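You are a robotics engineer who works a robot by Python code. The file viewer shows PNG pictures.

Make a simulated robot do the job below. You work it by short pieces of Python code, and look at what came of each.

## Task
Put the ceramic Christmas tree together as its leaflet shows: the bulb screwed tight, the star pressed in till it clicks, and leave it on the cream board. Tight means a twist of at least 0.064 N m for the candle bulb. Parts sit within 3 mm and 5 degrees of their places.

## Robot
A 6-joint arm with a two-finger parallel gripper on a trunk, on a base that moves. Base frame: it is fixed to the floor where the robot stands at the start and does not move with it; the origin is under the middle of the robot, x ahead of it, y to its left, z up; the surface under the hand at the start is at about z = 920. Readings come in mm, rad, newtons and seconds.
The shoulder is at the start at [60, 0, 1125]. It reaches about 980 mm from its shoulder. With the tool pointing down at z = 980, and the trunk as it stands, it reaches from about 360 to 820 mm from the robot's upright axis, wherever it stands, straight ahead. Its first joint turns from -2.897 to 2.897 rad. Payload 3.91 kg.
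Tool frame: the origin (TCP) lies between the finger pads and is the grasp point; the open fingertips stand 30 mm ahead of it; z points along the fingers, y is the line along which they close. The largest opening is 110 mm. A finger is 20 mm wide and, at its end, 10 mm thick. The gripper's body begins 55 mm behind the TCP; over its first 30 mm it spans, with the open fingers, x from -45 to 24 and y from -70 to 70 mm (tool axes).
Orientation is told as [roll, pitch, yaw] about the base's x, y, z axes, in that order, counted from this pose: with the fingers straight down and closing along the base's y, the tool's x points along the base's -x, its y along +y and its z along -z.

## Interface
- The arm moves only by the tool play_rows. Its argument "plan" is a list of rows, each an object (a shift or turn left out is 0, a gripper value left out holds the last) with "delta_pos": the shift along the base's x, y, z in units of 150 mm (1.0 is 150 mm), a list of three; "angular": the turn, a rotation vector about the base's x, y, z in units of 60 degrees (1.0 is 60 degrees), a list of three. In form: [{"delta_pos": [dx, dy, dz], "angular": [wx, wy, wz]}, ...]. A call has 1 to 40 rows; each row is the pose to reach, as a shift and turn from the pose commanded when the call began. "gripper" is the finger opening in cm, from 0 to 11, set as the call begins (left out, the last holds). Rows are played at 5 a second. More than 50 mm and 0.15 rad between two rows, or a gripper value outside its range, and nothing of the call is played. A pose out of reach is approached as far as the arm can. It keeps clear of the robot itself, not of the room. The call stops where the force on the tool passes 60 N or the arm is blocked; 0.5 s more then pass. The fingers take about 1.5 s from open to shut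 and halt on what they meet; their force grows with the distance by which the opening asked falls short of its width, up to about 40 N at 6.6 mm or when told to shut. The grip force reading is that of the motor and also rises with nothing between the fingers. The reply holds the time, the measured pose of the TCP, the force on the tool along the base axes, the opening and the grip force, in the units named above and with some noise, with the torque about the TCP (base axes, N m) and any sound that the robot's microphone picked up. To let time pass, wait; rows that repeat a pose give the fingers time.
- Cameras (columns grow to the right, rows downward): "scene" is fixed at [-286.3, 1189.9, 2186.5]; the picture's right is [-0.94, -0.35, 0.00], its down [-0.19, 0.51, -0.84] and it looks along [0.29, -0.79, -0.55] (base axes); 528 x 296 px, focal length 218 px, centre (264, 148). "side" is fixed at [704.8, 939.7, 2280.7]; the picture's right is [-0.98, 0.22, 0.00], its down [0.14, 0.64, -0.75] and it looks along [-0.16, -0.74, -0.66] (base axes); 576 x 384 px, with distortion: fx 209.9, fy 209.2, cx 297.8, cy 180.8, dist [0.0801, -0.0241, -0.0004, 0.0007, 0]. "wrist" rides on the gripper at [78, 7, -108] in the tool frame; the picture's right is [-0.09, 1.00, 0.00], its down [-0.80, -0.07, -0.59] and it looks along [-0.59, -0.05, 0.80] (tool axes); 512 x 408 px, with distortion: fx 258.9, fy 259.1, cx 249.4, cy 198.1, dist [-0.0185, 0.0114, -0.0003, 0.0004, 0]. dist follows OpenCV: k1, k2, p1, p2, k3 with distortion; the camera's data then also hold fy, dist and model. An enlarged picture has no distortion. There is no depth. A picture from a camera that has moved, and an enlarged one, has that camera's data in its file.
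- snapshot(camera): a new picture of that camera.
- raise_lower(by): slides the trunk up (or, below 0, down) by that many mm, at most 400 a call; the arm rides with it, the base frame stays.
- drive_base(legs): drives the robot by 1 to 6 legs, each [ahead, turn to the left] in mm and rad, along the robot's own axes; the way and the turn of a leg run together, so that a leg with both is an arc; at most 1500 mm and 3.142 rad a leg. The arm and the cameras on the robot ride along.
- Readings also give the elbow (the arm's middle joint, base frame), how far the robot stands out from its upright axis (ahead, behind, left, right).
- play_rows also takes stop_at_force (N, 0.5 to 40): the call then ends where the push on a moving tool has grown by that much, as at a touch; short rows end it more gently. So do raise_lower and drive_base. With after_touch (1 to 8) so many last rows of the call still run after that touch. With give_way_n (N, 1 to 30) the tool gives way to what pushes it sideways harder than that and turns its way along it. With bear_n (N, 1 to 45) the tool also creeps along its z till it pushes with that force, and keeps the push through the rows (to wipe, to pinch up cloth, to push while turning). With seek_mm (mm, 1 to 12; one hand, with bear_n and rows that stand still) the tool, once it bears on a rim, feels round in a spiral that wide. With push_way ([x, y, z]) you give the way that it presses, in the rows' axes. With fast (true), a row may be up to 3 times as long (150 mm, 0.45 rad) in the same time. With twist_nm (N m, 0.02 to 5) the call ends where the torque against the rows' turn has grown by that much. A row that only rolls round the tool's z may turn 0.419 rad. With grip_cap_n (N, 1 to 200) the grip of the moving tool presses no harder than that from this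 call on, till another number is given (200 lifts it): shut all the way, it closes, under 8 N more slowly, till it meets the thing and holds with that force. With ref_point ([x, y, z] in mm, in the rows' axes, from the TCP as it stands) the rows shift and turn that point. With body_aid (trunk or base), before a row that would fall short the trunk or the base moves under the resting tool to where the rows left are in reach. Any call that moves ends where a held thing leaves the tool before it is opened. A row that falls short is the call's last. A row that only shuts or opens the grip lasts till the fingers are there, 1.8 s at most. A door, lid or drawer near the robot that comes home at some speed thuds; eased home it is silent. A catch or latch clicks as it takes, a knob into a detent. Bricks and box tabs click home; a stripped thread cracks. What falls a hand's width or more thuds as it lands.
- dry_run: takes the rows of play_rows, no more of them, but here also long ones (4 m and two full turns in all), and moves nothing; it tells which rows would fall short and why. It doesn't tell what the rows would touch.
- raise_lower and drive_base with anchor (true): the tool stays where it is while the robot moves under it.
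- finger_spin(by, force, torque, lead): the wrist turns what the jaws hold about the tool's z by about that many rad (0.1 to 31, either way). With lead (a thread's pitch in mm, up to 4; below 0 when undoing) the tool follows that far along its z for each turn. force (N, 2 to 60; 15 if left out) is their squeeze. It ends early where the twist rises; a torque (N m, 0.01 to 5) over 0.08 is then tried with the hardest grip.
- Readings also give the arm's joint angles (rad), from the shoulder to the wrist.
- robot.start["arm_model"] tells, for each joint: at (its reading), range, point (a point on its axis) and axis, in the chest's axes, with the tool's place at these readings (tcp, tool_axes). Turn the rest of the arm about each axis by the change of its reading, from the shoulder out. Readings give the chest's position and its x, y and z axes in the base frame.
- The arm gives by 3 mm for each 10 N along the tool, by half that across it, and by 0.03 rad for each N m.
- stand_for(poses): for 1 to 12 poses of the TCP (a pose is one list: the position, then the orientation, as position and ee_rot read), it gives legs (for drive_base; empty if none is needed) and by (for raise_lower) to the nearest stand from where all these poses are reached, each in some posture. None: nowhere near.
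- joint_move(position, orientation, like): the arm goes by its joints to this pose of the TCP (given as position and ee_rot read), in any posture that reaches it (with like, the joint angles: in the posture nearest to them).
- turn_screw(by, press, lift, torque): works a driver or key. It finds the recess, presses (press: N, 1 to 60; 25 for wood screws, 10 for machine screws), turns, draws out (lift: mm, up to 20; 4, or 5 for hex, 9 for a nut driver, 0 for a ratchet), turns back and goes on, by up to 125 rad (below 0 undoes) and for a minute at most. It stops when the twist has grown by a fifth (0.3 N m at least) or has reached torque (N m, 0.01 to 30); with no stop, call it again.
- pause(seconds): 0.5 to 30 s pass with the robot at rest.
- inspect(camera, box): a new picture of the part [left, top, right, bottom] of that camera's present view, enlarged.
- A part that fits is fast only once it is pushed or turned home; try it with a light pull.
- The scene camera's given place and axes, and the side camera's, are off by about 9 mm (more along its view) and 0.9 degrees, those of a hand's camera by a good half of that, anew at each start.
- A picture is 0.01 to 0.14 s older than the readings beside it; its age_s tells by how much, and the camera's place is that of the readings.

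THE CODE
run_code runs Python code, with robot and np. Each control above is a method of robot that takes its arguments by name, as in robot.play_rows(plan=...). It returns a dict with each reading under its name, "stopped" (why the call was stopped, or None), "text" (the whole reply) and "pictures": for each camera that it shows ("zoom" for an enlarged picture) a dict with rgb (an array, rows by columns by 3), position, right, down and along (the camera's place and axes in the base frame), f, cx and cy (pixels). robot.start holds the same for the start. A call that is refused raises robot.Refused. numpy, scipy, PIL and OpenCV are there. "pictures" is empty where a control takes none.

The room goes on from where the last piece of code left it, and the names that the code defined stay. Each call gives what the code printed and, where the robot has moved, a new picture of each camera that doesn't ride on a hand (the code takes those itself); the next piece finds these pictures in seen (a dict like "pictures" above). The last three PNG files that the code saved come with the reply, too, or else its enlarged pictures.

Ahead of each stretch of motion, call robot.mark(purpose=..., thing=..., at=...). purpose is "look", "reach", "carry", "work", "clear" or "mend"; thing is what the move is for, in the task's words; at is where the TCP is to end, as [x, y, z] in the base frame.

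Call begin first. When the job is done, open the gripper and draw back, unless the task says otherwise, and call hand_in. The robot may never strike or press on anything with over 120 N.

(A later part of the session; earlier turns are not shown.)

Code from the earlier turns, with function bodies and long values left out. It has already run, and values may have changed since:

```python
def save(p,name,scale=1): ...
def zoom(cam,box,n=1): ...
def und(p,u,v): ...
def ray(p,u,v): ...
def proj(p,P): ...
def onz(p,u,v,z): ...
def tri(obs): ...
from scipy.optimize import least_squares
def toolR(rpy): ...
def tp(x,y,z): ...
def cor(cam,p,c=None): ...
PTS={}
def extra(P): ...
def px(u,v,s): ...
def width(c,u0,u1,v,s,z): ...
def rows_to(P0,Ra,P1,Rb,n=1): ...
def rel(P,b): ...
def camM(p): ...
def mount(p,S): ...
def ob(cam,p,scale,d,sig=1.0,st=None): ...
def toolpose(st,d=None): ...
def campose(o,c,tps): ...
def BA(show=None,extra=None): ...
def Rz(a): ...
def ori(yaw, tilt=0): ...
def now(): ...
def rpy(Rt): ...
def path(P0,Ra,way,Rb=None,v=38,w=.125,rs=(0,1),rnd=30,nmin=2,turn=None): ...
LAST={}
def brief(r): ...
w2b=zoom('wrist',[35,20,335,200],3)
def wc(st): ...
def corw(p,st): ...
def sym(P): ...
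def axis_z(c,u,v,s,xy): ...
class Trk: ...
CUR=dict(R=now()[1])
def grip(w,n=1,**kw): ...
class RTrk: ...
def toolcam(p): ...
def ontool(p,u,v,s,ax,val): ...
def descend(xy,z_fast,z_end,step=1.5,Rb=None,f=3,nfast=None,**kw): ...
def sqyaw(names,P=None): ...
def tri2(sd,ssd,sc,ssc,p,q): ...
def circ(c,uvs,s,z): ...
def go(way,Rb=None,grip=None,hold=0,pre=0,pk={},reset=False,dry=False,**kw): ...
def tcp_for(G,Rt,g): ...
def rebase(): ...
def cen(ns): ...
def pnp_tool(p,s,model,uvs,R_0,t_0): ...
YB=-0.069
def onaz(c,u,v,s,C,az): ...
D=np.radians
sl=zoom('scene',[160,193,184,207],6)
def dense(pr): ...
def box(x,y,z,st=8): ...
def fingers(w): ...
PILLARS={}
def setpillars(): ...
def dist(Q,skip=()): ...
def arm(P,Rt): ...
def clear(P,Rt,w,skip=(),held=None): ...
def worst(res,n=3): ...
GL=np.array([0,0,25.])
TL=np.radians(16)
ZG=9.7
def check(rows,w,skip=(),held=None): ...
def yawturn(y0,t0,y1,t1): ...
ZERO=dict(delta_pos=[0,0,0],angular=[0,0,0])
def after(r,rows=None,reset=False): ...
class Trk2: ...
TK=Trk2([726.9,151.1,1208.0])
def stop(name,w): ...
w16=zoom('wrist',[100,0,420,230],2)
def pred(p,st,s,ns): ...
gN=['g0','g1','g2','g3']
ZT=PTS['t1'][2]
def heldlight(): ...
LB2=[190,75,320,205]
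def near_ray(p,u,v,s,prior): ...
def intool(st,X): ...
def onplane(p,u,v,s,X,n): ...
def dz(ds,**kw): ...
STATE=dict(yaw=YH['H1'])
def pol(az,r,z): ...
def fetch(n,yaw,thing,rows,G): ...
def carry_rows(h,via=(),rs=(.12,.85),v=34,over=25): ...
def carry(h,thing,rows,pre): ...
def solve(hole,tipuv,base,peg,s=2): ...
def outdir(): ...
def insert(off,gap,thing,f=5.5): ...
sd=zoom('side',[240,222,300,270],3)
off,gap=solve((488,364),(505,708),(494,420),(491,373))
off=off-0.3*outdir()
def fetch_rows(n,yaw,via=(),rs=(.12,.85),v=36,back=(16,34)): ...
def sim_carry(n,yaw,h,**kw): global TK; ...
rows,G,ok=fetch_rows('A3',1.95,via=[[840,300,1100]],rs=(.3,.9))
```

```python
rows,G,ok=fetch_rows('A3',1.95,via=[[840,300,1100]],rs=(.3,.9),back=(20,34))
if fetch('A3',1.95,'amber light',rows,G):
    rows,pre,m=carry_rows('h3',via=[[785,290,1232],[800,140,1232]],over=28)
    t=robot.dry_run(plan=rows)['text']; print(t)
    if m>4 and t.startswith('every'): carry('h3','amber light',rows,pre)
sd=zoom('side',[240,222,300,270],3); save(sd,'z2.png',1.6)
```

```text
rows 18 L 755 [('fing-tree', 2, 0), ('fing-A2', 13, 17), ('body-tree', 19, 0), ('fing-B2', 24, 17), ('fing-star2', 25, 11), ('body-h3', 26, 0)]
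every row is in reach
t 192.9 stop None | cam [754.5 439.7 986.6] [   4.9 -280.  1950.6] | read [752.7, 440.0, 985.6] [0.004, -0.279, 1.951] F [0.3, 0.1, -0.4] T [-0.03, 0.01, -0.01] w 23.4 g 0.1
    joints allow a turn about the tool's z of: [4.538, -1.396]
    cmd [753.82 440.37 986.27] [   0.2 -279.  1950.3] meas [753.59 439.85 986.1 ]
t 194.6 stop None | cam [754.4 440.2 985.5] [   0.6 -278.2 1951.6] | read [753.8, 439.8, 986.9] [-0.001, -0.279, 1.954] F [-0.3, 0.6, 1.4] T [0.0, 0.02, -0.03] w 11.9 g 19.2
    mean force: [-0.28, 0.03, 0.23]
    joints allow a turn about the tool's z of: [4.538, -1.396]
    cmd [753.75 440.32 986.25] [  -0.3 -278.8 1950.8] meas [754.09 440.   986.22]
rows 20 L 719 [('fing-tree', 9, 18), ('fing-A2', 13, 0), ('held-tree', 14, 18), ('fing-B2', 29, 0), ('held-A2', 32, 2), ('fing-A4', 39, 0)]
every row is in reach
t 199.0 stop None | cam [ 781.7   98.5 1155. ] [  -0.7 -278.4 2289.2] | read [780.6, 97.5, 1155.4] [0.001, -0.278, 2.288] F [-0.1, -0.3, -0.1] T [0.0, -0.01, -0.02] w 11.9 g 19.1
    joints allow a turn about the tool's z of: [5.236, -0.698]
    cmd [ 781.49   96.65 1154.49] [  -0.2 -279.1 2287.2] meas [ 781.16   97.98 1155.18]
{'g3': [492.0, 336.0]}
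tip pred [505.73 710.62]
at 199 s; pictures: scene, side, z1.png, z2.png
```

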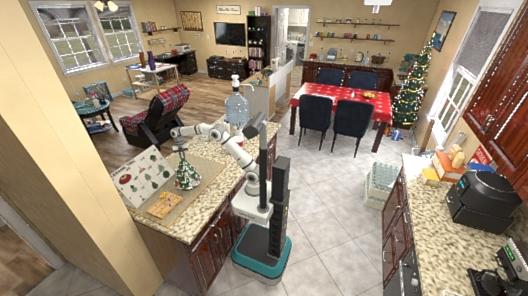

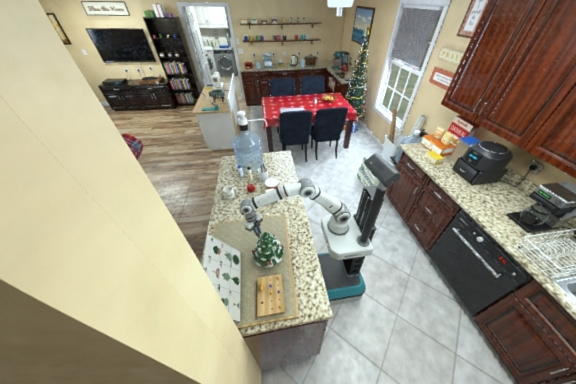

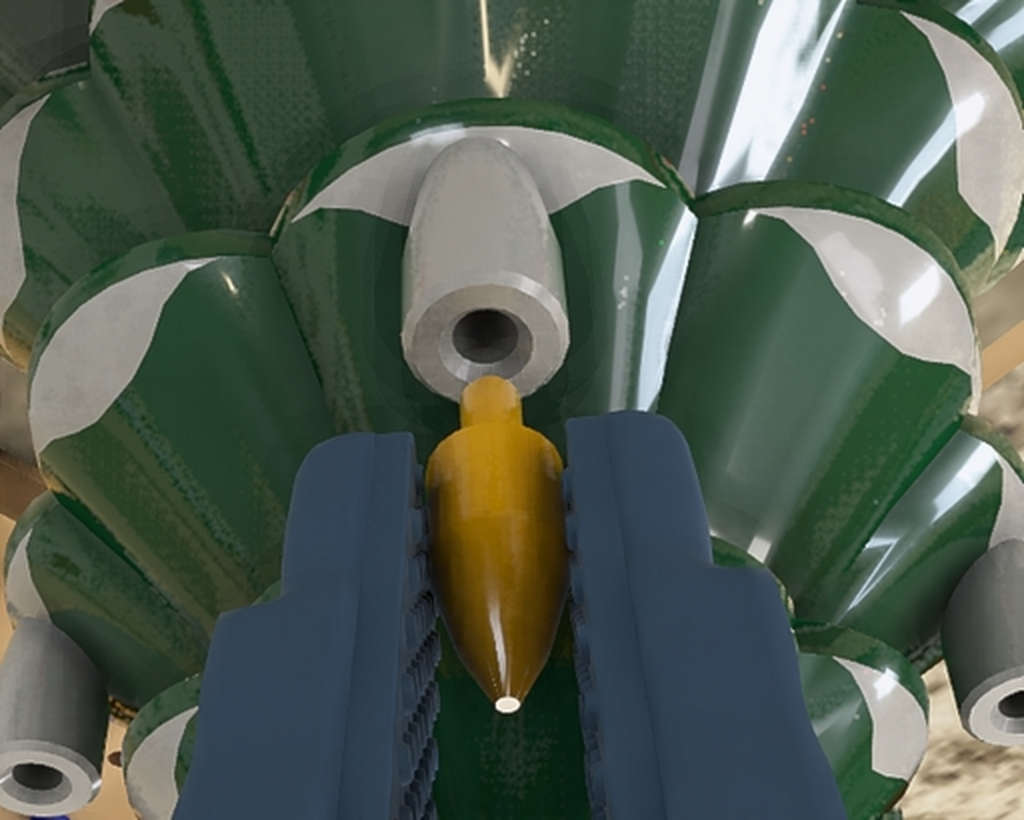

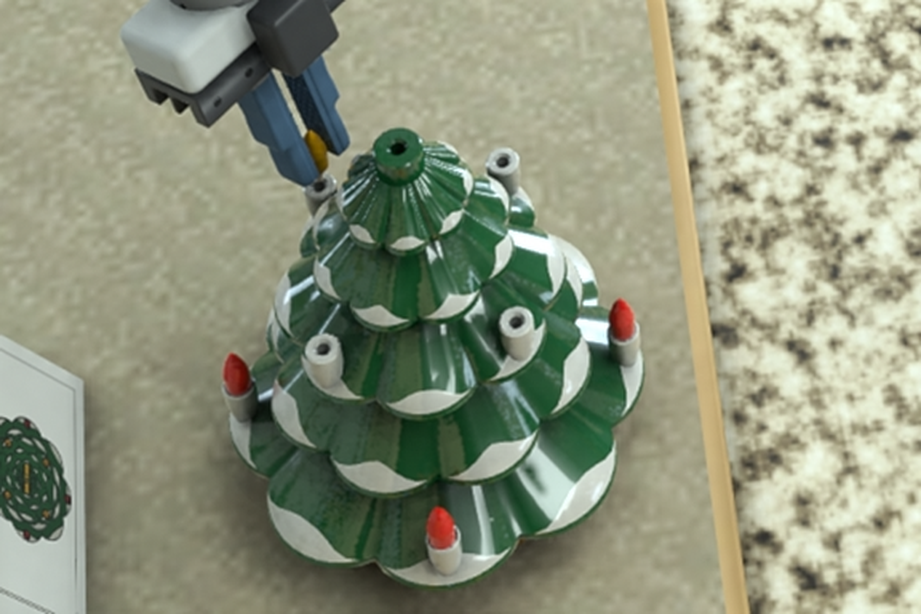

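```python
def depthcheck(d):
    p=STATE['w']; st='p'+STATE['h']; P,Rt=toolpose(st); c=toolcam(p); C=cen(gN); a0=sqyaw(gN)
    def f(x):
        o=[]
        for n,uv in d.items():
            a=a0+x[3]+int(n[1])*np.pi/2+(np.pi/2 if a0<0 else 0); o+=list(proj(c,Rt.T@(C+x[:3]+66*np.array([np.cos(a),np.sin(a),0])-P))-px(*uv,2))
        return np.array(o)
    S=least_squares(f,np.zeros(4),x_scale=[1,1,1,.01]); print('tier offset from three holders',S.x,'res',np.abs(S.fun).max().round(2))
depthcheck({'g3':(486,345),'g0':(36,785),'g2':(1019,714)})
off,gap=solve((486,345),(507,705),(493,423),(489,376))
```

```text
tier offset from three holders [ 0.14  1.7   0.45 -0.  ] res 1.49
tip-prior [0.38 0.14 0.26] base off -0.18 peg off -0.02 hole-prior [-0.8  -0.67 -0.34] | out 0.12 side -0.13 seat gap 18.44
shift [0.08 0.39]
at 199 s; pictures: none, as the robot has not moved
```

```python
def insert(off,gap,thing,f=3.0,extra=3):
    P=TK.pos(); z0=CUR['m'][2]
    robot.mark(purpose='carry',thing=thing,at=[float(P[0]+off[0]),float(P[1]+off[1]),float(z0-gap)])
    zt=P[2]+0.5*(z0-P[2])-gap
    r=descend(P[:2]+off,P[2]-max(2,gap-13.5),zt-extra,1.2,None,f=f,nfast=3)
    print('went',z0-CUR['m'][2],'of',gap); wd=zoom('wrist',LB2,2); save(wd,'z1.png',1.6); return r
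off=off-0.3*outdir(); r=insert(off,gap,'amber light',extra=1.2)
```

```text
t 202.2 stop None | cam [ 783.2   97.2 1138.5] [   0.1 -279.3 2287.7] | read [782.1, 95.4, 1138.1] [0.001, -0.278, 2.288] F [-0.7, -1.1, 0.4] T [-0.03, -0.01, 0.04] w 11.9 g 18.9
    joints allow a turn about the tool's z of: [5.236, -0.524]
    cmd [ 781.57   97.19 1135.81] [  -0.4 -278.8 2287.2] meas [ 782.67   96.28 1138.28]
went 16.905544303648185 of 18.443896884740738
at 202 s; pictures: scene, side, z1.png
```

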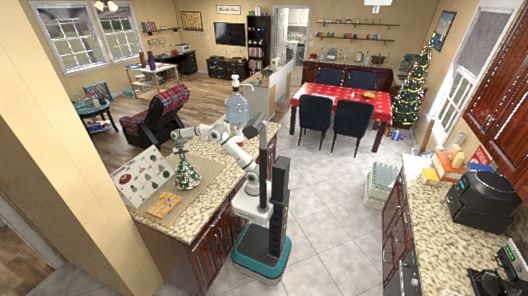

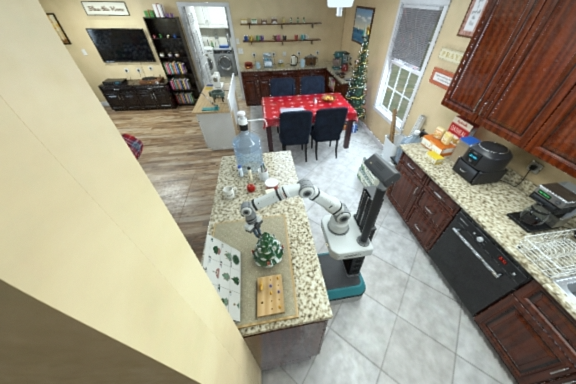

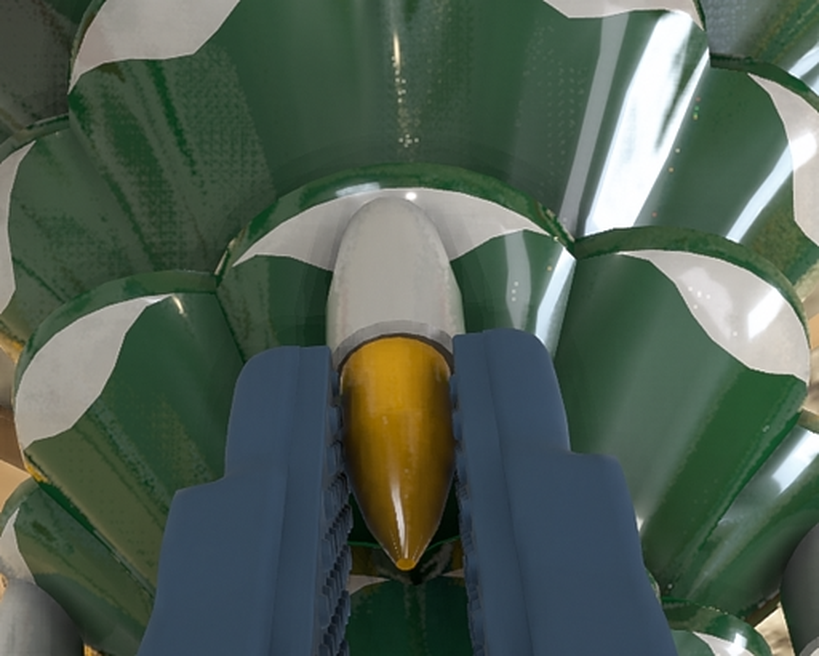

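```python
P=TK.pos()
rows,G,ok=fetch_rows('A4',1.3,via=[[808,125,1228],[790,280,1215]],rs=(.25,.9),back=(14,42))
if ok and fetch('A4',1.3,'amber light',rows,G):
    rows,pre,m=carry_rows('h2',via=[[650,260,1215],[640,130,1205]],over=28)
    t=robot.dry_run(plan=rows)['text']; print(t)
    if m>4 and t.startswith('every'): carry('h2','amber light',rows,pre)
sd=zoom('side',[240,222,300,270],3); save(sd,'z2.png',1.6)
```

```text
rows 22 L 719 [('fing-tree', 4, 0), ('body-tree', 35, 0), ('fing-B2', 54, 21), ('fing-A2', 54, 21), ('body-A2', 55, 21), ('body-star4', 57, 21)]
every row is in reach
t 207.1 stop None | cam [705.7 483.1 986.5] [   3.3 -281.1 1299.7] | read [707.0, 482.9, 986.8] [0.002, -0.281, 1.299] F [1.3, 0.5, -0.5] T [0.01, 0.03, -0.02] w 23.5 g 0.1
    joints allow a turn about the tool's z of: [3.84, -2.094]
    cmd [707.33 483.49 986.47] [   0.8 -279.6 1299.8] meas [706.34 482.99 986.66]
t 208.7 stop None | cam [706.6 483.2 987.4] [  -3.2 -274.2 1300.8] | read [705.6, 482.4, 988.0] [-0.002, -0.275, 1.303] F [-0.2, -0.4, 0.5] T [-0.02, -0.01, 0.01] w 12.2 g 15.2
    mean force: [-0.02, -0.28, 0.91]
    joints allow a turn about the tool's z of: [3.84, -2.094]
    cmd [707.15 483.47 986.65] [   0.7 -279.2 1300. ] meas [706.09 482.78 987.72]
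rows 20 L 638 [('fing-tree', 9, 18), ('held-tree', 14, 18), ('body-tree', 44, 18), ('held-h1', 45, 13), ('fing-B2', 54, 0), ('fing-h1', 54, 13)]
every row is in reach
t 212.9 stop None | cam [ 679.2  104.2 1154.7] [  -2.5 -275.   719.4] | read [679.2, 104.4, 1153.9] [-0.002, -0.275, 0.72] F [-0.2, 0.0, -0.4] T [-0.01, 0.01, -0.01] w 12.1 g 19.5
    joints allow a turn about the tool's z of: [3.84, -2.094]
    cmd [ 678.35  103.5  1154.25] [  -0.1 -278.6  717.1] meas [ 679.21  104.3  1154.31]
{'g2': [488.0, 341.0]}
tip pred [497.85 705.7 ]
at 213 s; pictures: scene, side, z1.png, z2.png
```

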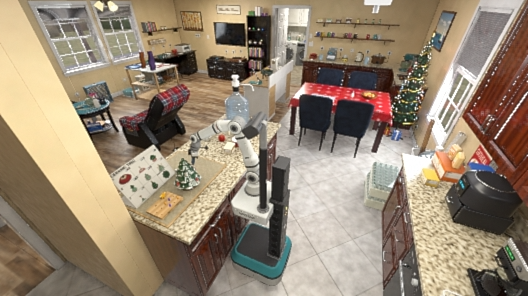

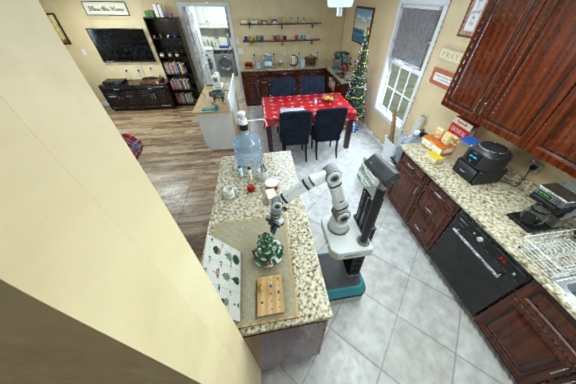

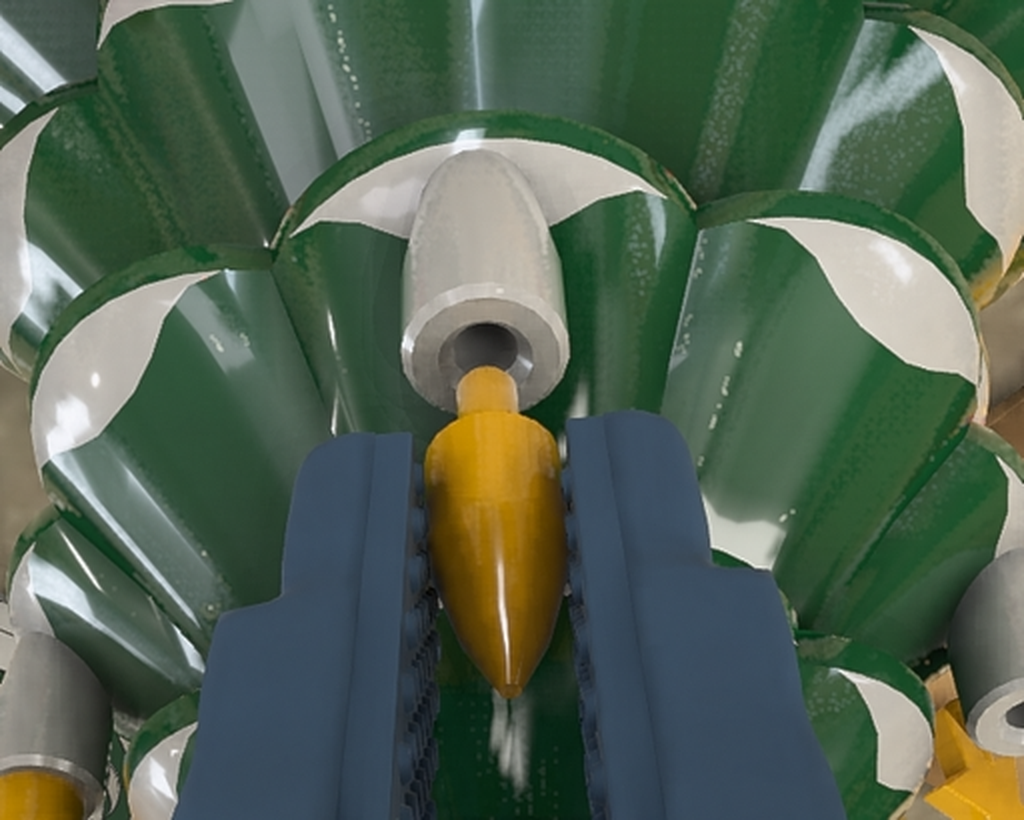

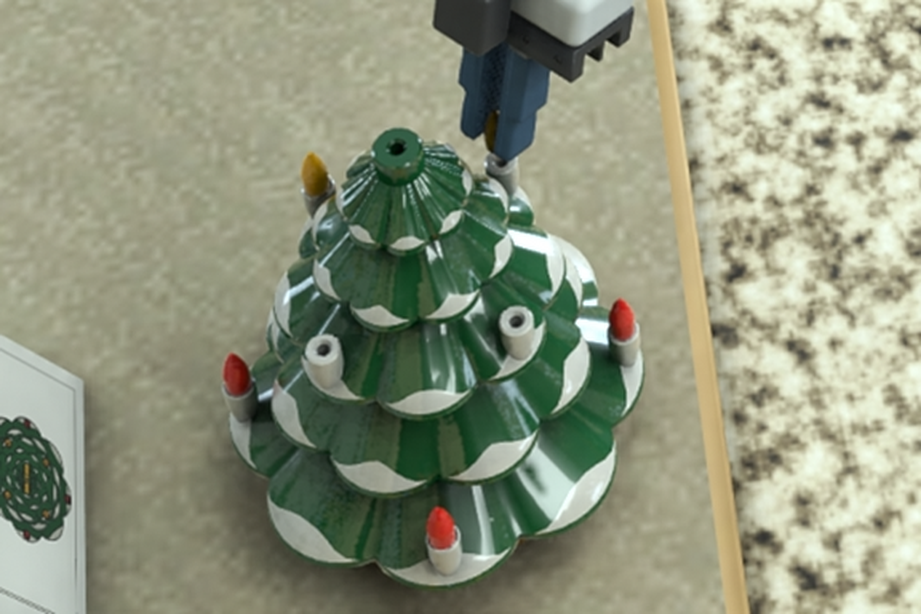

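```python
off,gap=solve((486,359),(510,690),(488,410),(485,366)); off=off-0.3*outdir(); r=insert(off,gap,'amber light',extra=1.5)
```

```text
tip-prior [1.01 1.12 0.72] base off 0.04 peg off -0.04 hole-prior [-1.64 -0.31 -0.69] | out -0.60 side 0.11 seat gap 15.60
shift [0.63 0.7 ]
t 215.3 stop stopped in row 9: the force on the tool changed by as much as was asked; the commanded pose now lies on the row's line, as far along as the tool got | cam [ 679.   105.2 1148.4] [  -0.6 -275.3  717.2] | read [678.6, 105.8, 1147.5] [-0.001, -0.275, 0.719] F [1.1, -0.3, -0.4] T [0.01, 0.0, 0.0] w 12.1 g 19.8
    joints allow a turn about the tool's z of: [3.84, -2.094]
    stopped in row 9: the force on the tool changed by as much as was asked; the commanded pose now lies on the row's line, as far along as the tool got
    cmd [ 679.18  104.42 1147.96] [  -0.  -278.   717.7] meas [ 678.82  105.5  1147.96]
went 6.341393193355998 of 15.603684134731678
at 215 s; pictures: scene, side, z1.png
```

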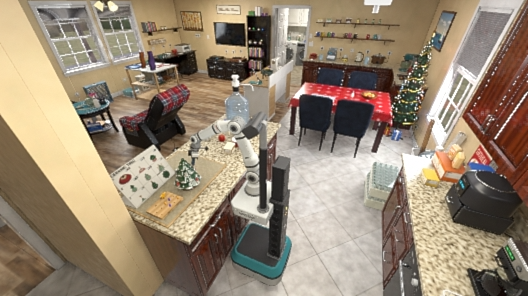

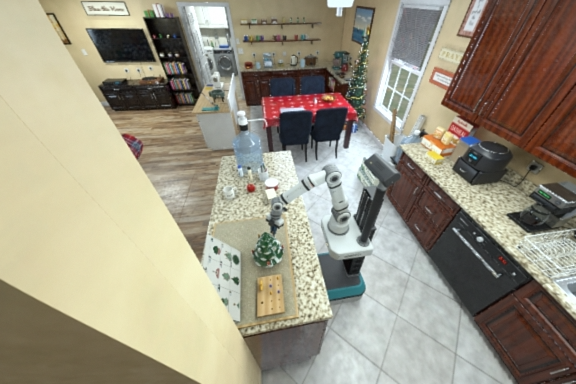

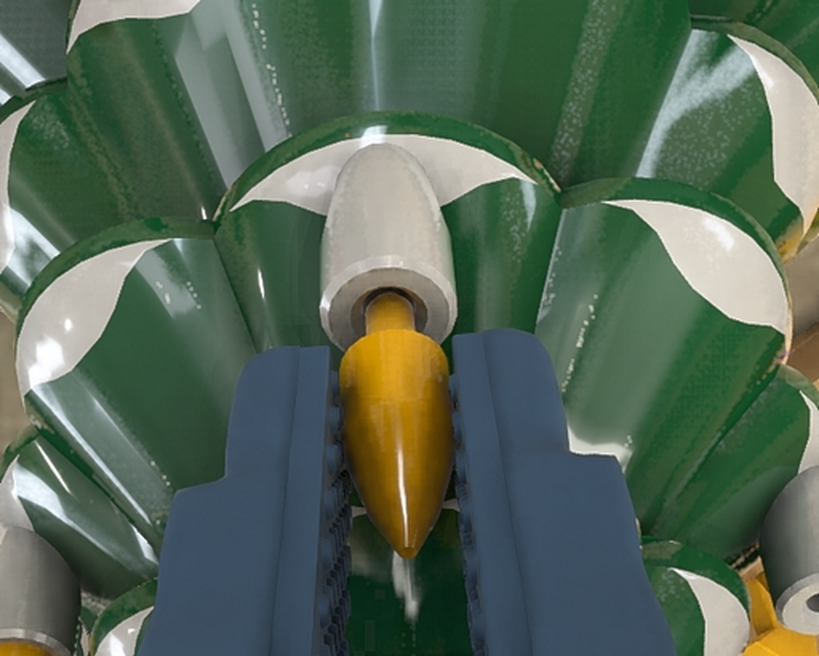

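```python
def resume(out,side,left,thing,f=4.5,extra=1.5):
    P=TK.pos(); z0=CUR['m'][2]; off=out*outdir()+side*CUR['R'][:2,1]
    robot.mark(purpose='carry',thing=thing,at=[float(P[0]+off[0]),float(P[1]+off[1]),float(z0-left)])
    r=descend(P[:2]+off,P[2]-1.2,P[2]-left-extra,1.2,None,f=f,nfast=2)
    print('went',z0-CUR['m'][2],'of',left); wd=zoom('wrist',LB2,2); save(wd,'z1.png',1.6); return r
r=resume(0.15,-0.3,9.3,'amber light')
```

```text
t 217.4 stop None | cam [ 679.1  105.3 1139.3] [  -2.1 -278.5  720.3] | read [680.9, 103.7, 1139.1] [-0.001, -0.277, 0.719] F [-0.7, 0.0, 3.7] T [0.02, -0.02, -0.03] w 12.1 g 19.4
    joints allow a turn about the tool's z of: [3.84, -2.094]
    cmd [ 679.33  104.11 1137.44] [  -0.8 -277.7  718.1] meas [ 680.02  104.51 1139.19]
went 8.77800620181415 of 9.3
at 217 s; pictures: scene, side, z1.png
```

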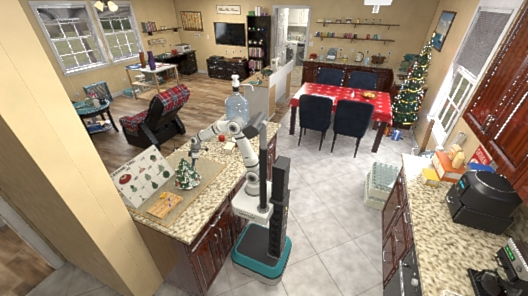

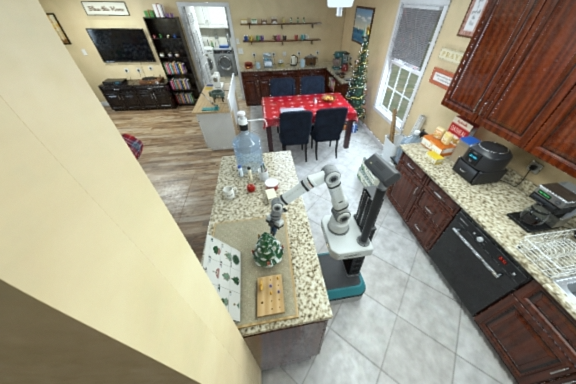

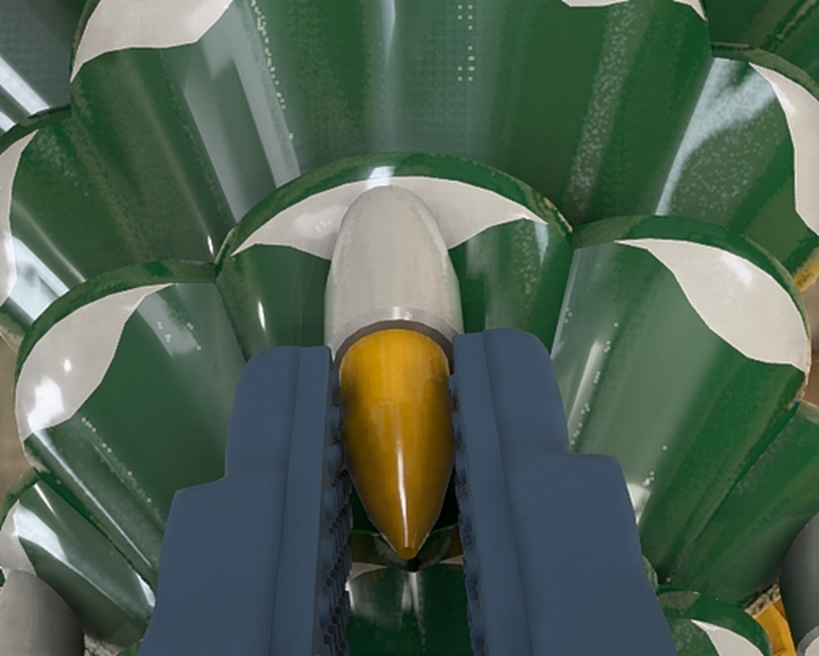

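```python
rows,G,ok=fetch_rows('A2',-0.07,via=[[640,125,1205],[655,270,1200]],rs=(.2,.85),back=(16,40))
if ok and fetch('A2',-0.07,'amber light',rows,G):
    rows,pre,m=carry_rows('h1',via=[[695,290,1170]],over=22)
    t=robot.dry_run(plan=rows)['text']; print(t)
    if m>4 and t.startswith('every'): carry('h1','amber light',rows,pre)
```

```text
rows 20 L 621 [('fing-tree', 4, 0), ('fing-B1', 5, 17), ('fing-B2', 24, 19), ('fing-star4', 35, 17), ('body-tree', 35, 0), ('fing-star3', 35, 17)]
every row is in reach
t 222.5 stop None | cam [741.1 407.1 986.5] [  -4.  -282.7  -69.2] | read [742.0, 406.9, 985.2] [-0.003, -0.28, -0.07] F [-0.3, -0.4, -0.3] T [0.02, 0.01, 0.02] w 22.9 g 0.1
    joints allow a turn about the tool's z of: [2.094, -3.84]
    cmd [741.44 407.46 986.24] [  -0.5 -279.3  -70. ] meas [741.54 407.01 985.86]
t 224.0 stop None | cam [743.  407.9 985.4] [   2.2 -277.7  -71.9] | read [743.5, 407.6, 985.0] [0.004, -0.278, -0.073] F [1.1, -0.8, 0.1] T [-0.04, -0.02, -0.02] w 12.2 g 19.7
    mean force: [-0.12, -0.63, -0.02]
    joints allow a turn about the tool's z of: [2.094, -3.84]
    cmd [741.64 407.54 985.98] [  -0.2 -279.   -70.3] meas [743.25 407.77 985.18]
rows 13 L 626 [('fing-tree', 8, 11), ('fing-B1', 11, 0), ('held-tree', 13, 11), ('fing-B2', 23, 0), ('held-B1', 31, 2), ('fing-star4', 34, 0)]
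every row is in reach
t 226.8 stop None | cam [ 686.   205.7 1154.1] [   0.4 -286.4 -856.4] | read [685.2, 205.2, 1153.6] [0.001, -0.286, -0.853] F [0.5, 0.3, -0.6] T [-0.01, 0.0, 0.01] w 12.2 g 19.6
    joints allow a turn about the tool's z of: [1.571, -4.363]
    cmd [ 685.55  206.38 1154.22] [  -0.1 -279.9 -854.3] meas [ 685.58  205.43 1153.84]
{'g1': [491.0, 343.0]}
tip pred [502.28 706.9 ]
at 227 s; pictures: scene, side, z1.png
```

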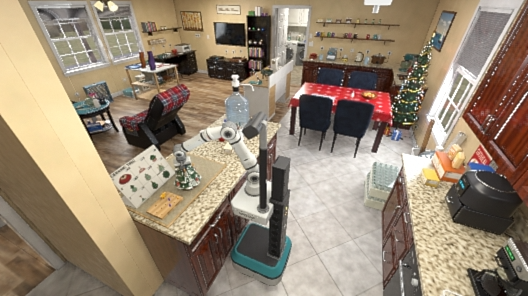

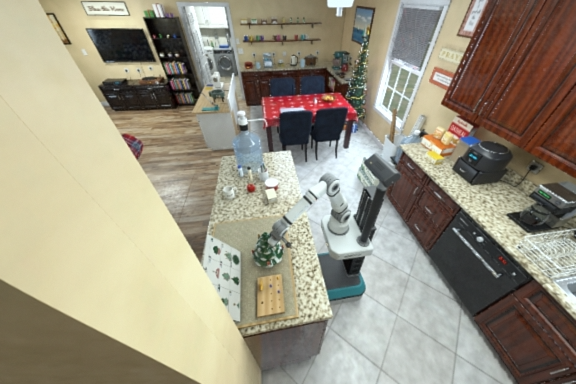

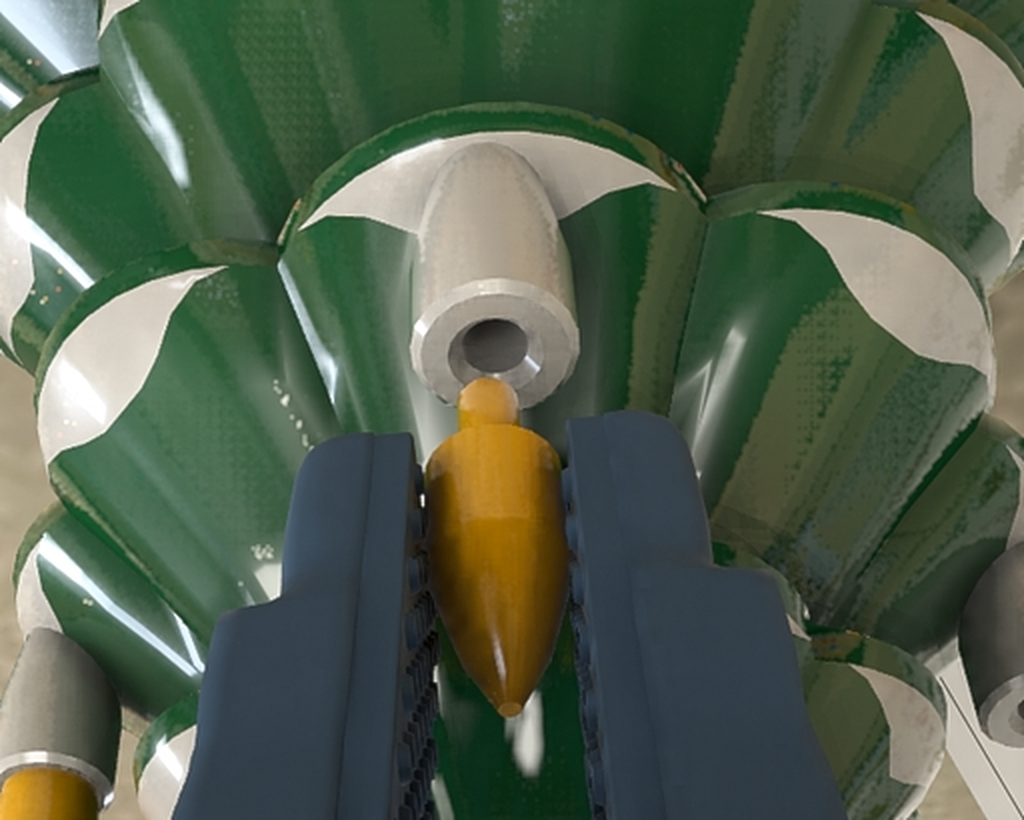

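```python
off,gap=solve((496,355),(510,709),(491,423),(487,376)); off=off-0.15*outdir(); r=insert(off,gap,'amber light',f=4,extra=1.2)
```

```text
tip-prior [-0.19  0.62 -0.11] base off -0.05 peg off 0.06 hole-prior [-1.15  0.39 -0.47] | out -1.34 side 0.96 seat gap 18.53
shift [ 1.64 -0.69]
t 229.2 stop stopped in row 9: the force on the tool changed by as much as was asked; the commanded pose now lies on the row's line, as far along as the tool got | cam [ 687.7  205.2 1146. ] [   2.3 -286.8 -853.9] | read [687.2, 207.2, 1144.6] [0.001, -0.286, -0.853] F [-0.7, 0.3, 0.4] T [0.0, 0.02, 0.04] w 12.2 g 19.5
    joints allow a turn about the tool's z of: [1.571, -4.363]
    stopped in row 9: the force on the tool changed by as much as was asked; the commanded pose now lies on the row's line, as far along as the tool got
    cmd [ 687.36  205.5  1145.31] [  -0.2 -280.3 -854. ] meas [ 687.47  206.21 1145.31]
went 8.531306971774484 of 18.526123046104836
at 229 s; pictures: scene, side, z1.png
```

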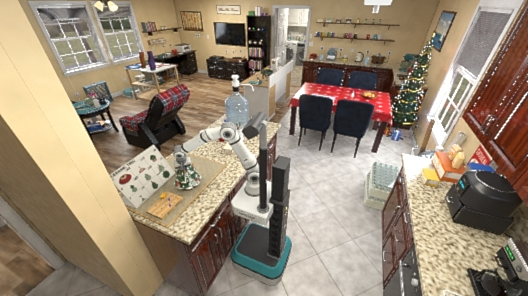

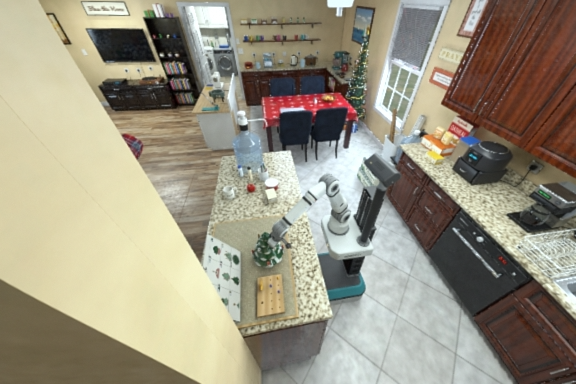

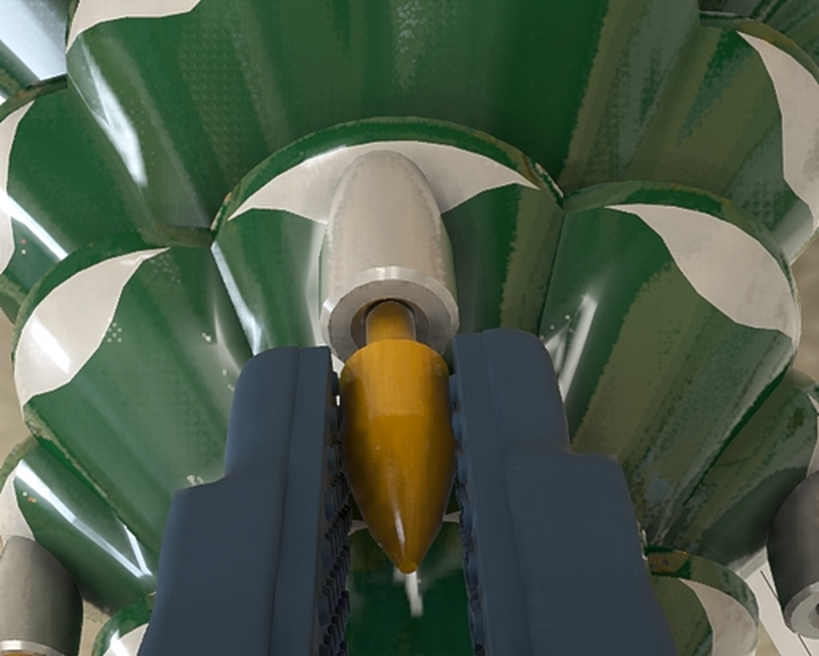

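```python
r=resume(-0.25,0.0,9.8,'amber light',extra=0.8)
```

```text
t 231.5 stop None | cam [ 687.5  206.9 1136.4] [   1.6 -287.8 -854.5] | read [686.7, 206.0, 1136.5] [0.003, -0.288, -0.856] F [0.1, -0.1, 4.1] T [-0.01, -0.03, -0.01] w 12.2 g 19.7
    joints allow a turn about the tool's z of: [1.571, -4.363]
    cmd [ 687.38  205.51 1134.77] [   0.4 -281.7 -854.1] meas [ 687.1   206.44 1136.47]
went 8.843939144918977 of 9.8
at 232 s; pictures: scene, side, z1.png
```

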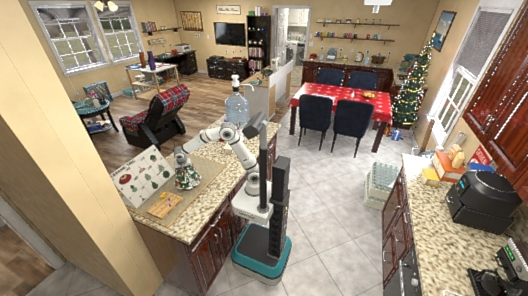

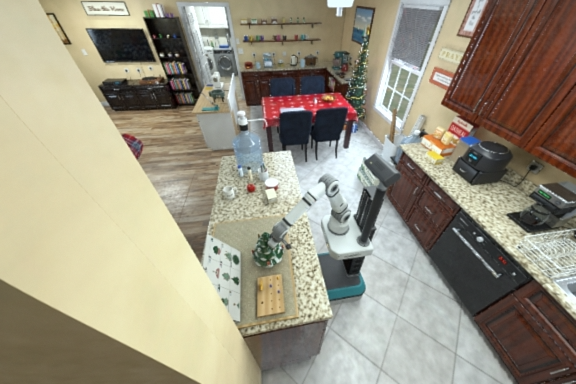

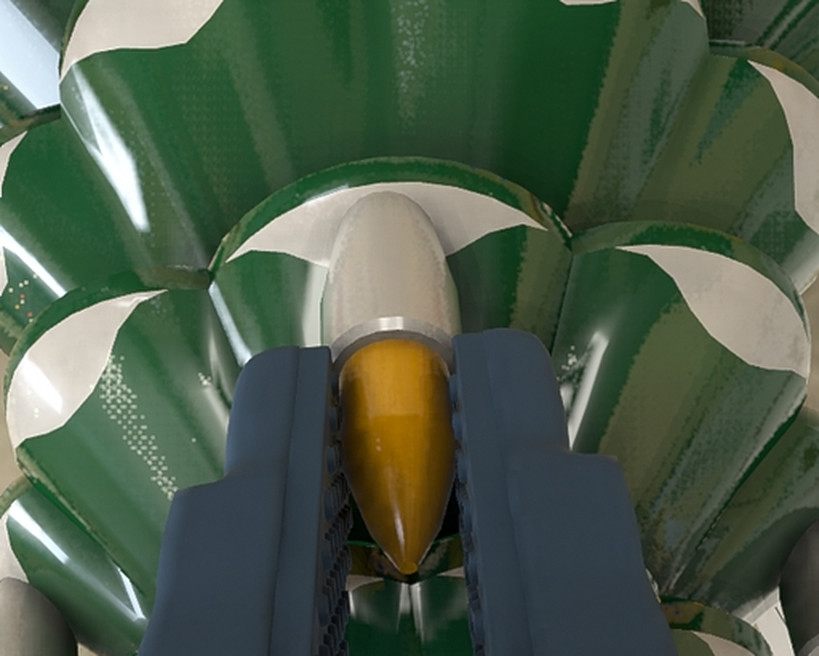

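```python
rows,G,ok=fetch_rows('A1',-1.64,via=[[685,300,1170]],rs=(.2,.8),back=(18,38))
if ok and fetch('A1',-1.64,'amber light',rows,G):
    rows,pre,m=carry_rows('h0',via=[[760,290,1170]],over=22)
    t=robot.dry_run(plan=rows)['text']; print(t)
    if m>4 and t.startswith('every'): carry('h0','amber light',rows,pre)
```

```text
rows 15 L 626 [('fing-tree', 2, 0), ('fing-B1', 22, 14), ('body-star2', 30, 14), ('body-tree', 32, 0), ('body-star3', 39, 14), ('body-star1', 41, 14)]
every row is in reach
at 232 s; pictures: scene, side
```

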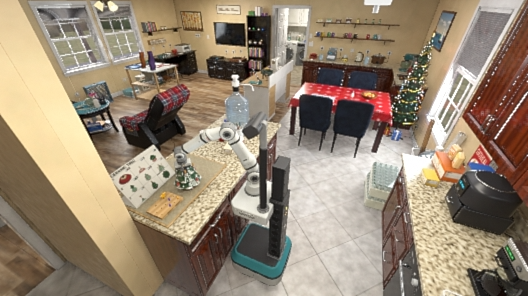

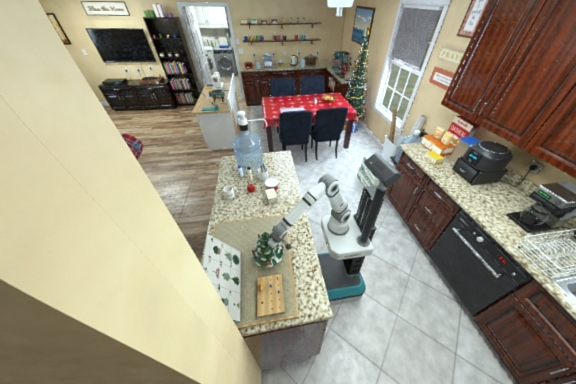

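```python
rows[0]=rows[1]=dict(delta_pos=[0,0,1.6/150],angular=[0,0,0]); check(rows,23,['A1','h1'])
if fetch('A1',-1.64,'amber light',rows,G):
    rows,pre,m=carry_rows('h0',via=[[760,290,1170]],over=22)
    t=robot.dry_run(plan=rows)['text']; print(t)
    if m>4 and t.startswith('every'): carry('h0','amber light',rows,pre)
```

```text
rows 15 L 626 [('fing-tree', 2, 0), ('fing-B1', 22, 14), ('body-star2', 30, 14), ('body-tree', 32, 0), ('body-star3', 39, 14), ('body-star1', 41, 14)]
t 234.9 stop None | cam [699.9 335.6 985.4] [   -3.6  -278.7 -1636.8] | read [699.8, 335.6, 985.4] [-0.004, -0.278, -1.639] F [0.9, 0.1, -0.1] T [0.04, 0.0, 0.0] w 23.1 g 0.0
    joints allow a turn about the tool's z of: [0.524, -5.236]
    cmd [698.63 337.33 986.09] [   -0.3  -279.7 -1639.9] meas [699.86 335.59 985.41]
t 236.3 stop None | cam [699.3 335.4 985.8] [   -5.3  -279.4 -1637. ] | read [698.8, 336.0, 985.3] [-0.006, -0.279, -1.639] F [-1.3, 0.2, 1.3] T [-0.03, 0.03, 0.01] w 12.5 g 19.7
    mean force: [-0.31, -0.06, 0.34]
    joints allow a turn about the tool's z of: [0.524, -5.236]
    cmd [698.84 337.25 985.96] [   -0.9  -280.3 -1639.7] meas [699.06 335.72 985.55]
rows 13 L 722 [('fing-tree', 8, 11), ('held-tree', 13, 11), ('fing-B1', 26, 0), ('body-star2', 31, 0), ('body-star3', 41, 0), ('body-star1', 43, 0)]
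every row is in reach
t 239.3 stop None | cam [ 787.6  198.8 1154.7] [    0.3  -281.1 -2427.5] | read [788.2, 198.9, 1153.2] [0.0, -0.28, -2.429] F [-0.3, 0.2, -0.5] T [0.0, 0.02, 0.02] w 12.5 g 19.0
    joints allow a turn about the tool's z of: [0.175, -5.585]
    cmd [ 788.96  198.97 1154.16] [    0.   -279.8 -2425.7] meas [ 787.88  198.83 1153.97]
{'g0': [491.0, 341.0]}
tip pred [498.1  705.78]
at 239 s; pictures: scene, side, z1.png
```

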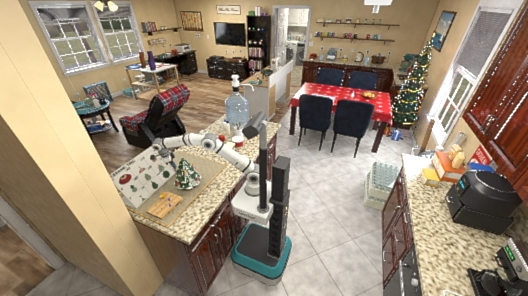

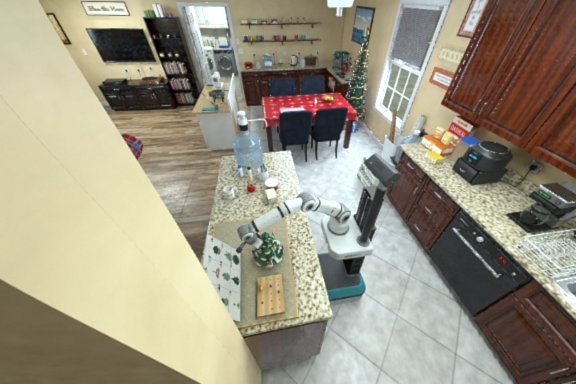

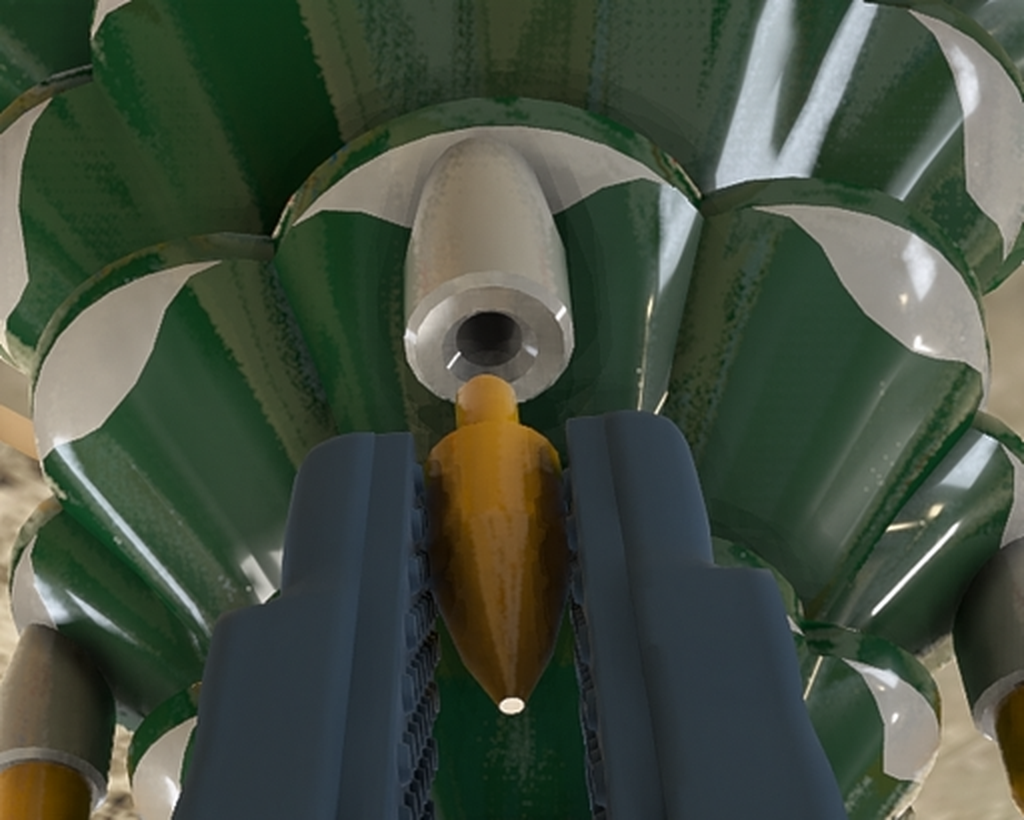

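```python
off,gap=solve((490,347),(512,705),(490,421),(486,374)); off=off-0.1*outdir(); r=insert(off,gap,'amber light',f=5.5,extra=0.6)
```

```text
tip-prior [-0.03  1.15  0.01] base off -0.17 peg off -0.04 hole-prior [-0.53 -0.16 -0.22] | out -0.66 side 0.51 seat gap 18.69
shift [-0.5  -0.87]
t 242.6 stop None | cam [ 788.7  197.8 1137.4] [    1.4  -279.4 -2428.5] | read [788.5, 199.2, 1136.7] [0.002, -0.28, -2.429] F [1.1, 0.0, 4.3] T [-0.02, -0.01, 0.0] w 12.5 g 19.0
    joints allow a turn about the tool's z of: [0.175, -5.585]
    cmd [ 788.5   197.97 1134.87] [    0.6  -280.  -2426.2] meas [ 788.59  198.52 1137.07]
went 16.894002537043434 of 18.692283925363125
at 243 s; pictures: scene, side, z1.png
```

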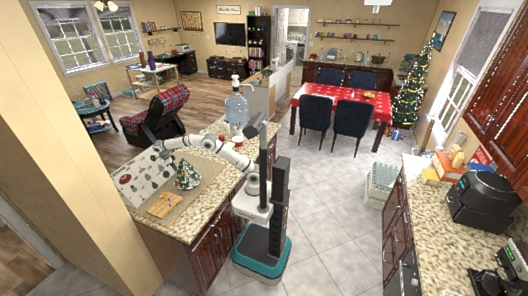

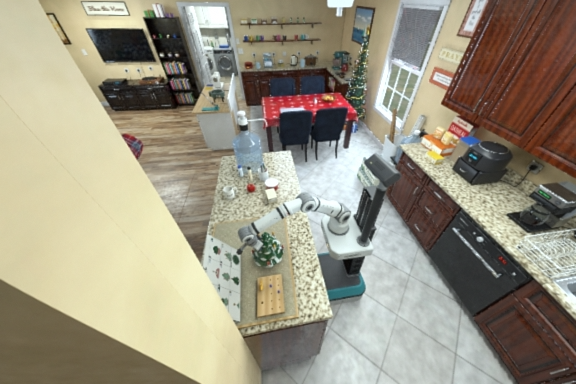

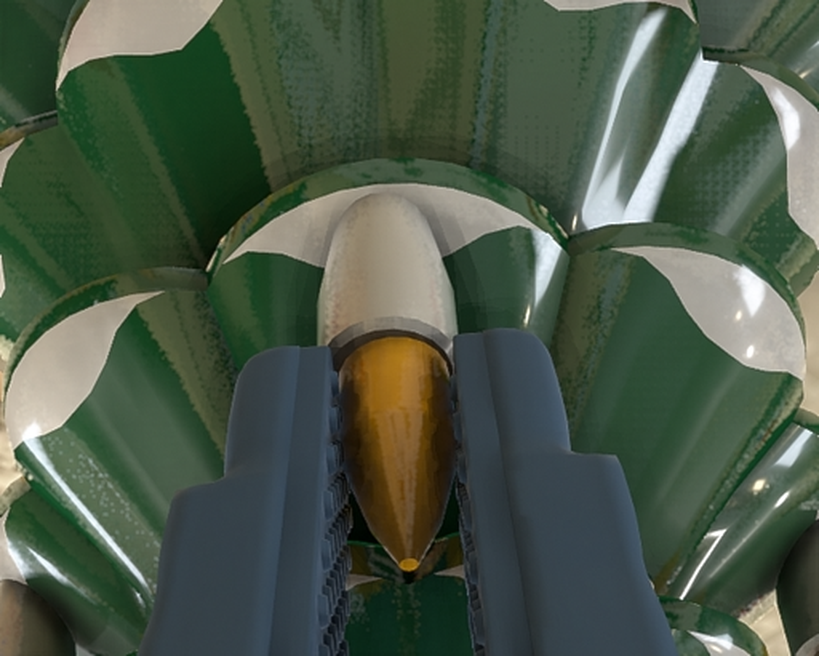

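```python
ob('wrist',w2b,3,dict(sL=(345,855),sR=(725,825),sT=(486,909)),1,'s2')
ob('wrist',w16,2,dict(sL=(798,429),sR=(897,73),sT=(876,355)),1,'s16')
ob('scene',sl,3,dict(sL=(468,70),sR=(224,291),sT=(316,91)),2)
BA(['sL','sR','sT','t1','g0','g1','g2','g3'],sym)
sm=(PTS['sL']+PTS['sR'])/2; d=PTS['sR']-PTS['sL']; print(sm,d,np.arctan2(d[1],d[0])-np.pi/2,np.linalg.norm(d))
Rs=np.linalg.norm(d)/2/np.cos(D(18)); print('outer r',Rs,'centre z',sm[2]-Rs*np.sin(D(18)),PTS['sT'][2]-Rs)
print('stem foot',onz(cor('scene',sl),*px(407,352,3),ZT),onz(corw(w2b,'s2'),*px(613,722,3),ZT))
```

```text
scene [8.78 1.14 0.79] [-0.97  0.48  0.2 ]
side [ -3.05   0.4  -12.65] [0.13 0.38 0.38]
wrist [-2.51  2.71  6.55] [-0.48  0.26  0.15]
{'s2': ([-0.5, -0.6, -0.0], [-0.2, 0.5, -0.1]), 's3': ([0.1, 0.3, 0.0], [0.0, 0.0, -0.1]), 's5': ([0.1, -0.1, 0.1], [-0.1, 0.0, 0.0]), 's8': ([0.1, 0.1, -0.1], [0.2, -0.6, -0.1])}
sL [795.92 337.87 993.99] sd [0.9 1.6 2. ] [0.6, 0.3, 0.7]
sR [800.46 388.34 992.39] sd [1.2 1.1 2.6] [0.3, 0.3, 0.7]
sT [ 796.68  364.57 1013.98] sd [1.2 1.7 2.4] [0.9, 0.4, 0.5]
t1 [820.14 296.28 952.22] sd [0.4 0.5 0.7] [0.6, 0.3, 0.6, 0.4, 0.1, 0.2]
g0 [ 783.91  194.57 1101.51] sd [0.6 0.9 1.1] [0.3, 0.8]
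g1 [ 690.08  201.26 1101.61] sd [0.6 0.9 1.1] [0.5, 0.9]
g2 [ 683.43  107.96 1101.54] sd [0.6 1.  1.1] [0.1, 0.2]
g3 [ 776.94  101.7  1101.56] sd [0.6 1.1 1.1] [0.0]
[798.19 363.1  993.19] [ 4.54 50.47 -1.6 ] -0.08979595544544172 50.700090719853364
outer r 26.654615078689474 centre z 984.9524585944688 987.328725343618
stem foot [801.   361.47 952.2 ] [798.41 361.37 952.2 ]
at 243 s; pictures: none, as the robot has not moved
```

```python
YS=YB-np.pi/2; RS=ori(YS,0); G=np.array([798.0,363.0,1005.]); P=TK.pos(); o=np.r_[outdir(),0]
rows=[dict(delta_pos=[0,0,1.8/150],angular=[0,0,0])]*2+path(P,CUR['R'],[P+o*18+[0,0,40],[803,320,1165],G+[0,0,70],G+[0,0,14],G],turn=yawturn(STATE['yaw'],TL,YS,0),rs=(.2,.75),rnd=30,v=34)
last=np.array(rows[-1]['delta_pos']); k=[i for i,q in enumerate(rows) if np.linalg.norm(np.array(q['delta_pos'])-last)*150>13][-1]
rows=rows[:k+1]+[dict(delta_pos=list(last+[0,0,d/150]),angular=rows[-1]['angular']) for d in (8,2.5,0)]
SK=['h0']+['star%d'%i for i in range(5)]; check(rows,23,SK); t=robot.dry_run(plan=rows)['text']; print(t)
robot.mark(purpose='reach',thing='star',at=[float(x) for x in G])
r=after(robot.play_rows(plan=rows,gripper=2.3),rows); STATE['yaw']=YS
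LB3=[185,105,325,235]
ws0=zoom('wrist',LB3,2); save(ws0,'z1.png',1.8); stop('s30',23)
sc30=zoom('scene',[165,150,215,192],4); save(sc30,'z2.png',2.2)
```

```text
rows 16 L 734 [('fing-tree', 2, 0), ('fing-B1', 21, 15), ('body-tree', 33, 0), ('fing-h3', 60, 0), ('fing-h1', 62, 0), ('body-H1', 69, 15)]
every row is in reach
t 246.3 stop None | cam [ 798.1  362.8 1006.1] [   -1.6     0.6 -1637. ] | read [798.1, 363.4, 1004.6] [-0.003, 0.0, -1.637] F [-1.3, 1.0, 0.3] T [-0.01, -0.02, -0.02] w 23.1 g 0.2
    joints allow a turn about the tool's z of: [0.873, -5.061]
    cmd [ 798.    362.95 1005.05] [   -0.6    -0.6 -1639.2] meas [ 798.1   363.1  1005.33]
at 246 s; pictures: scene, side, z1.png, z2.png
```

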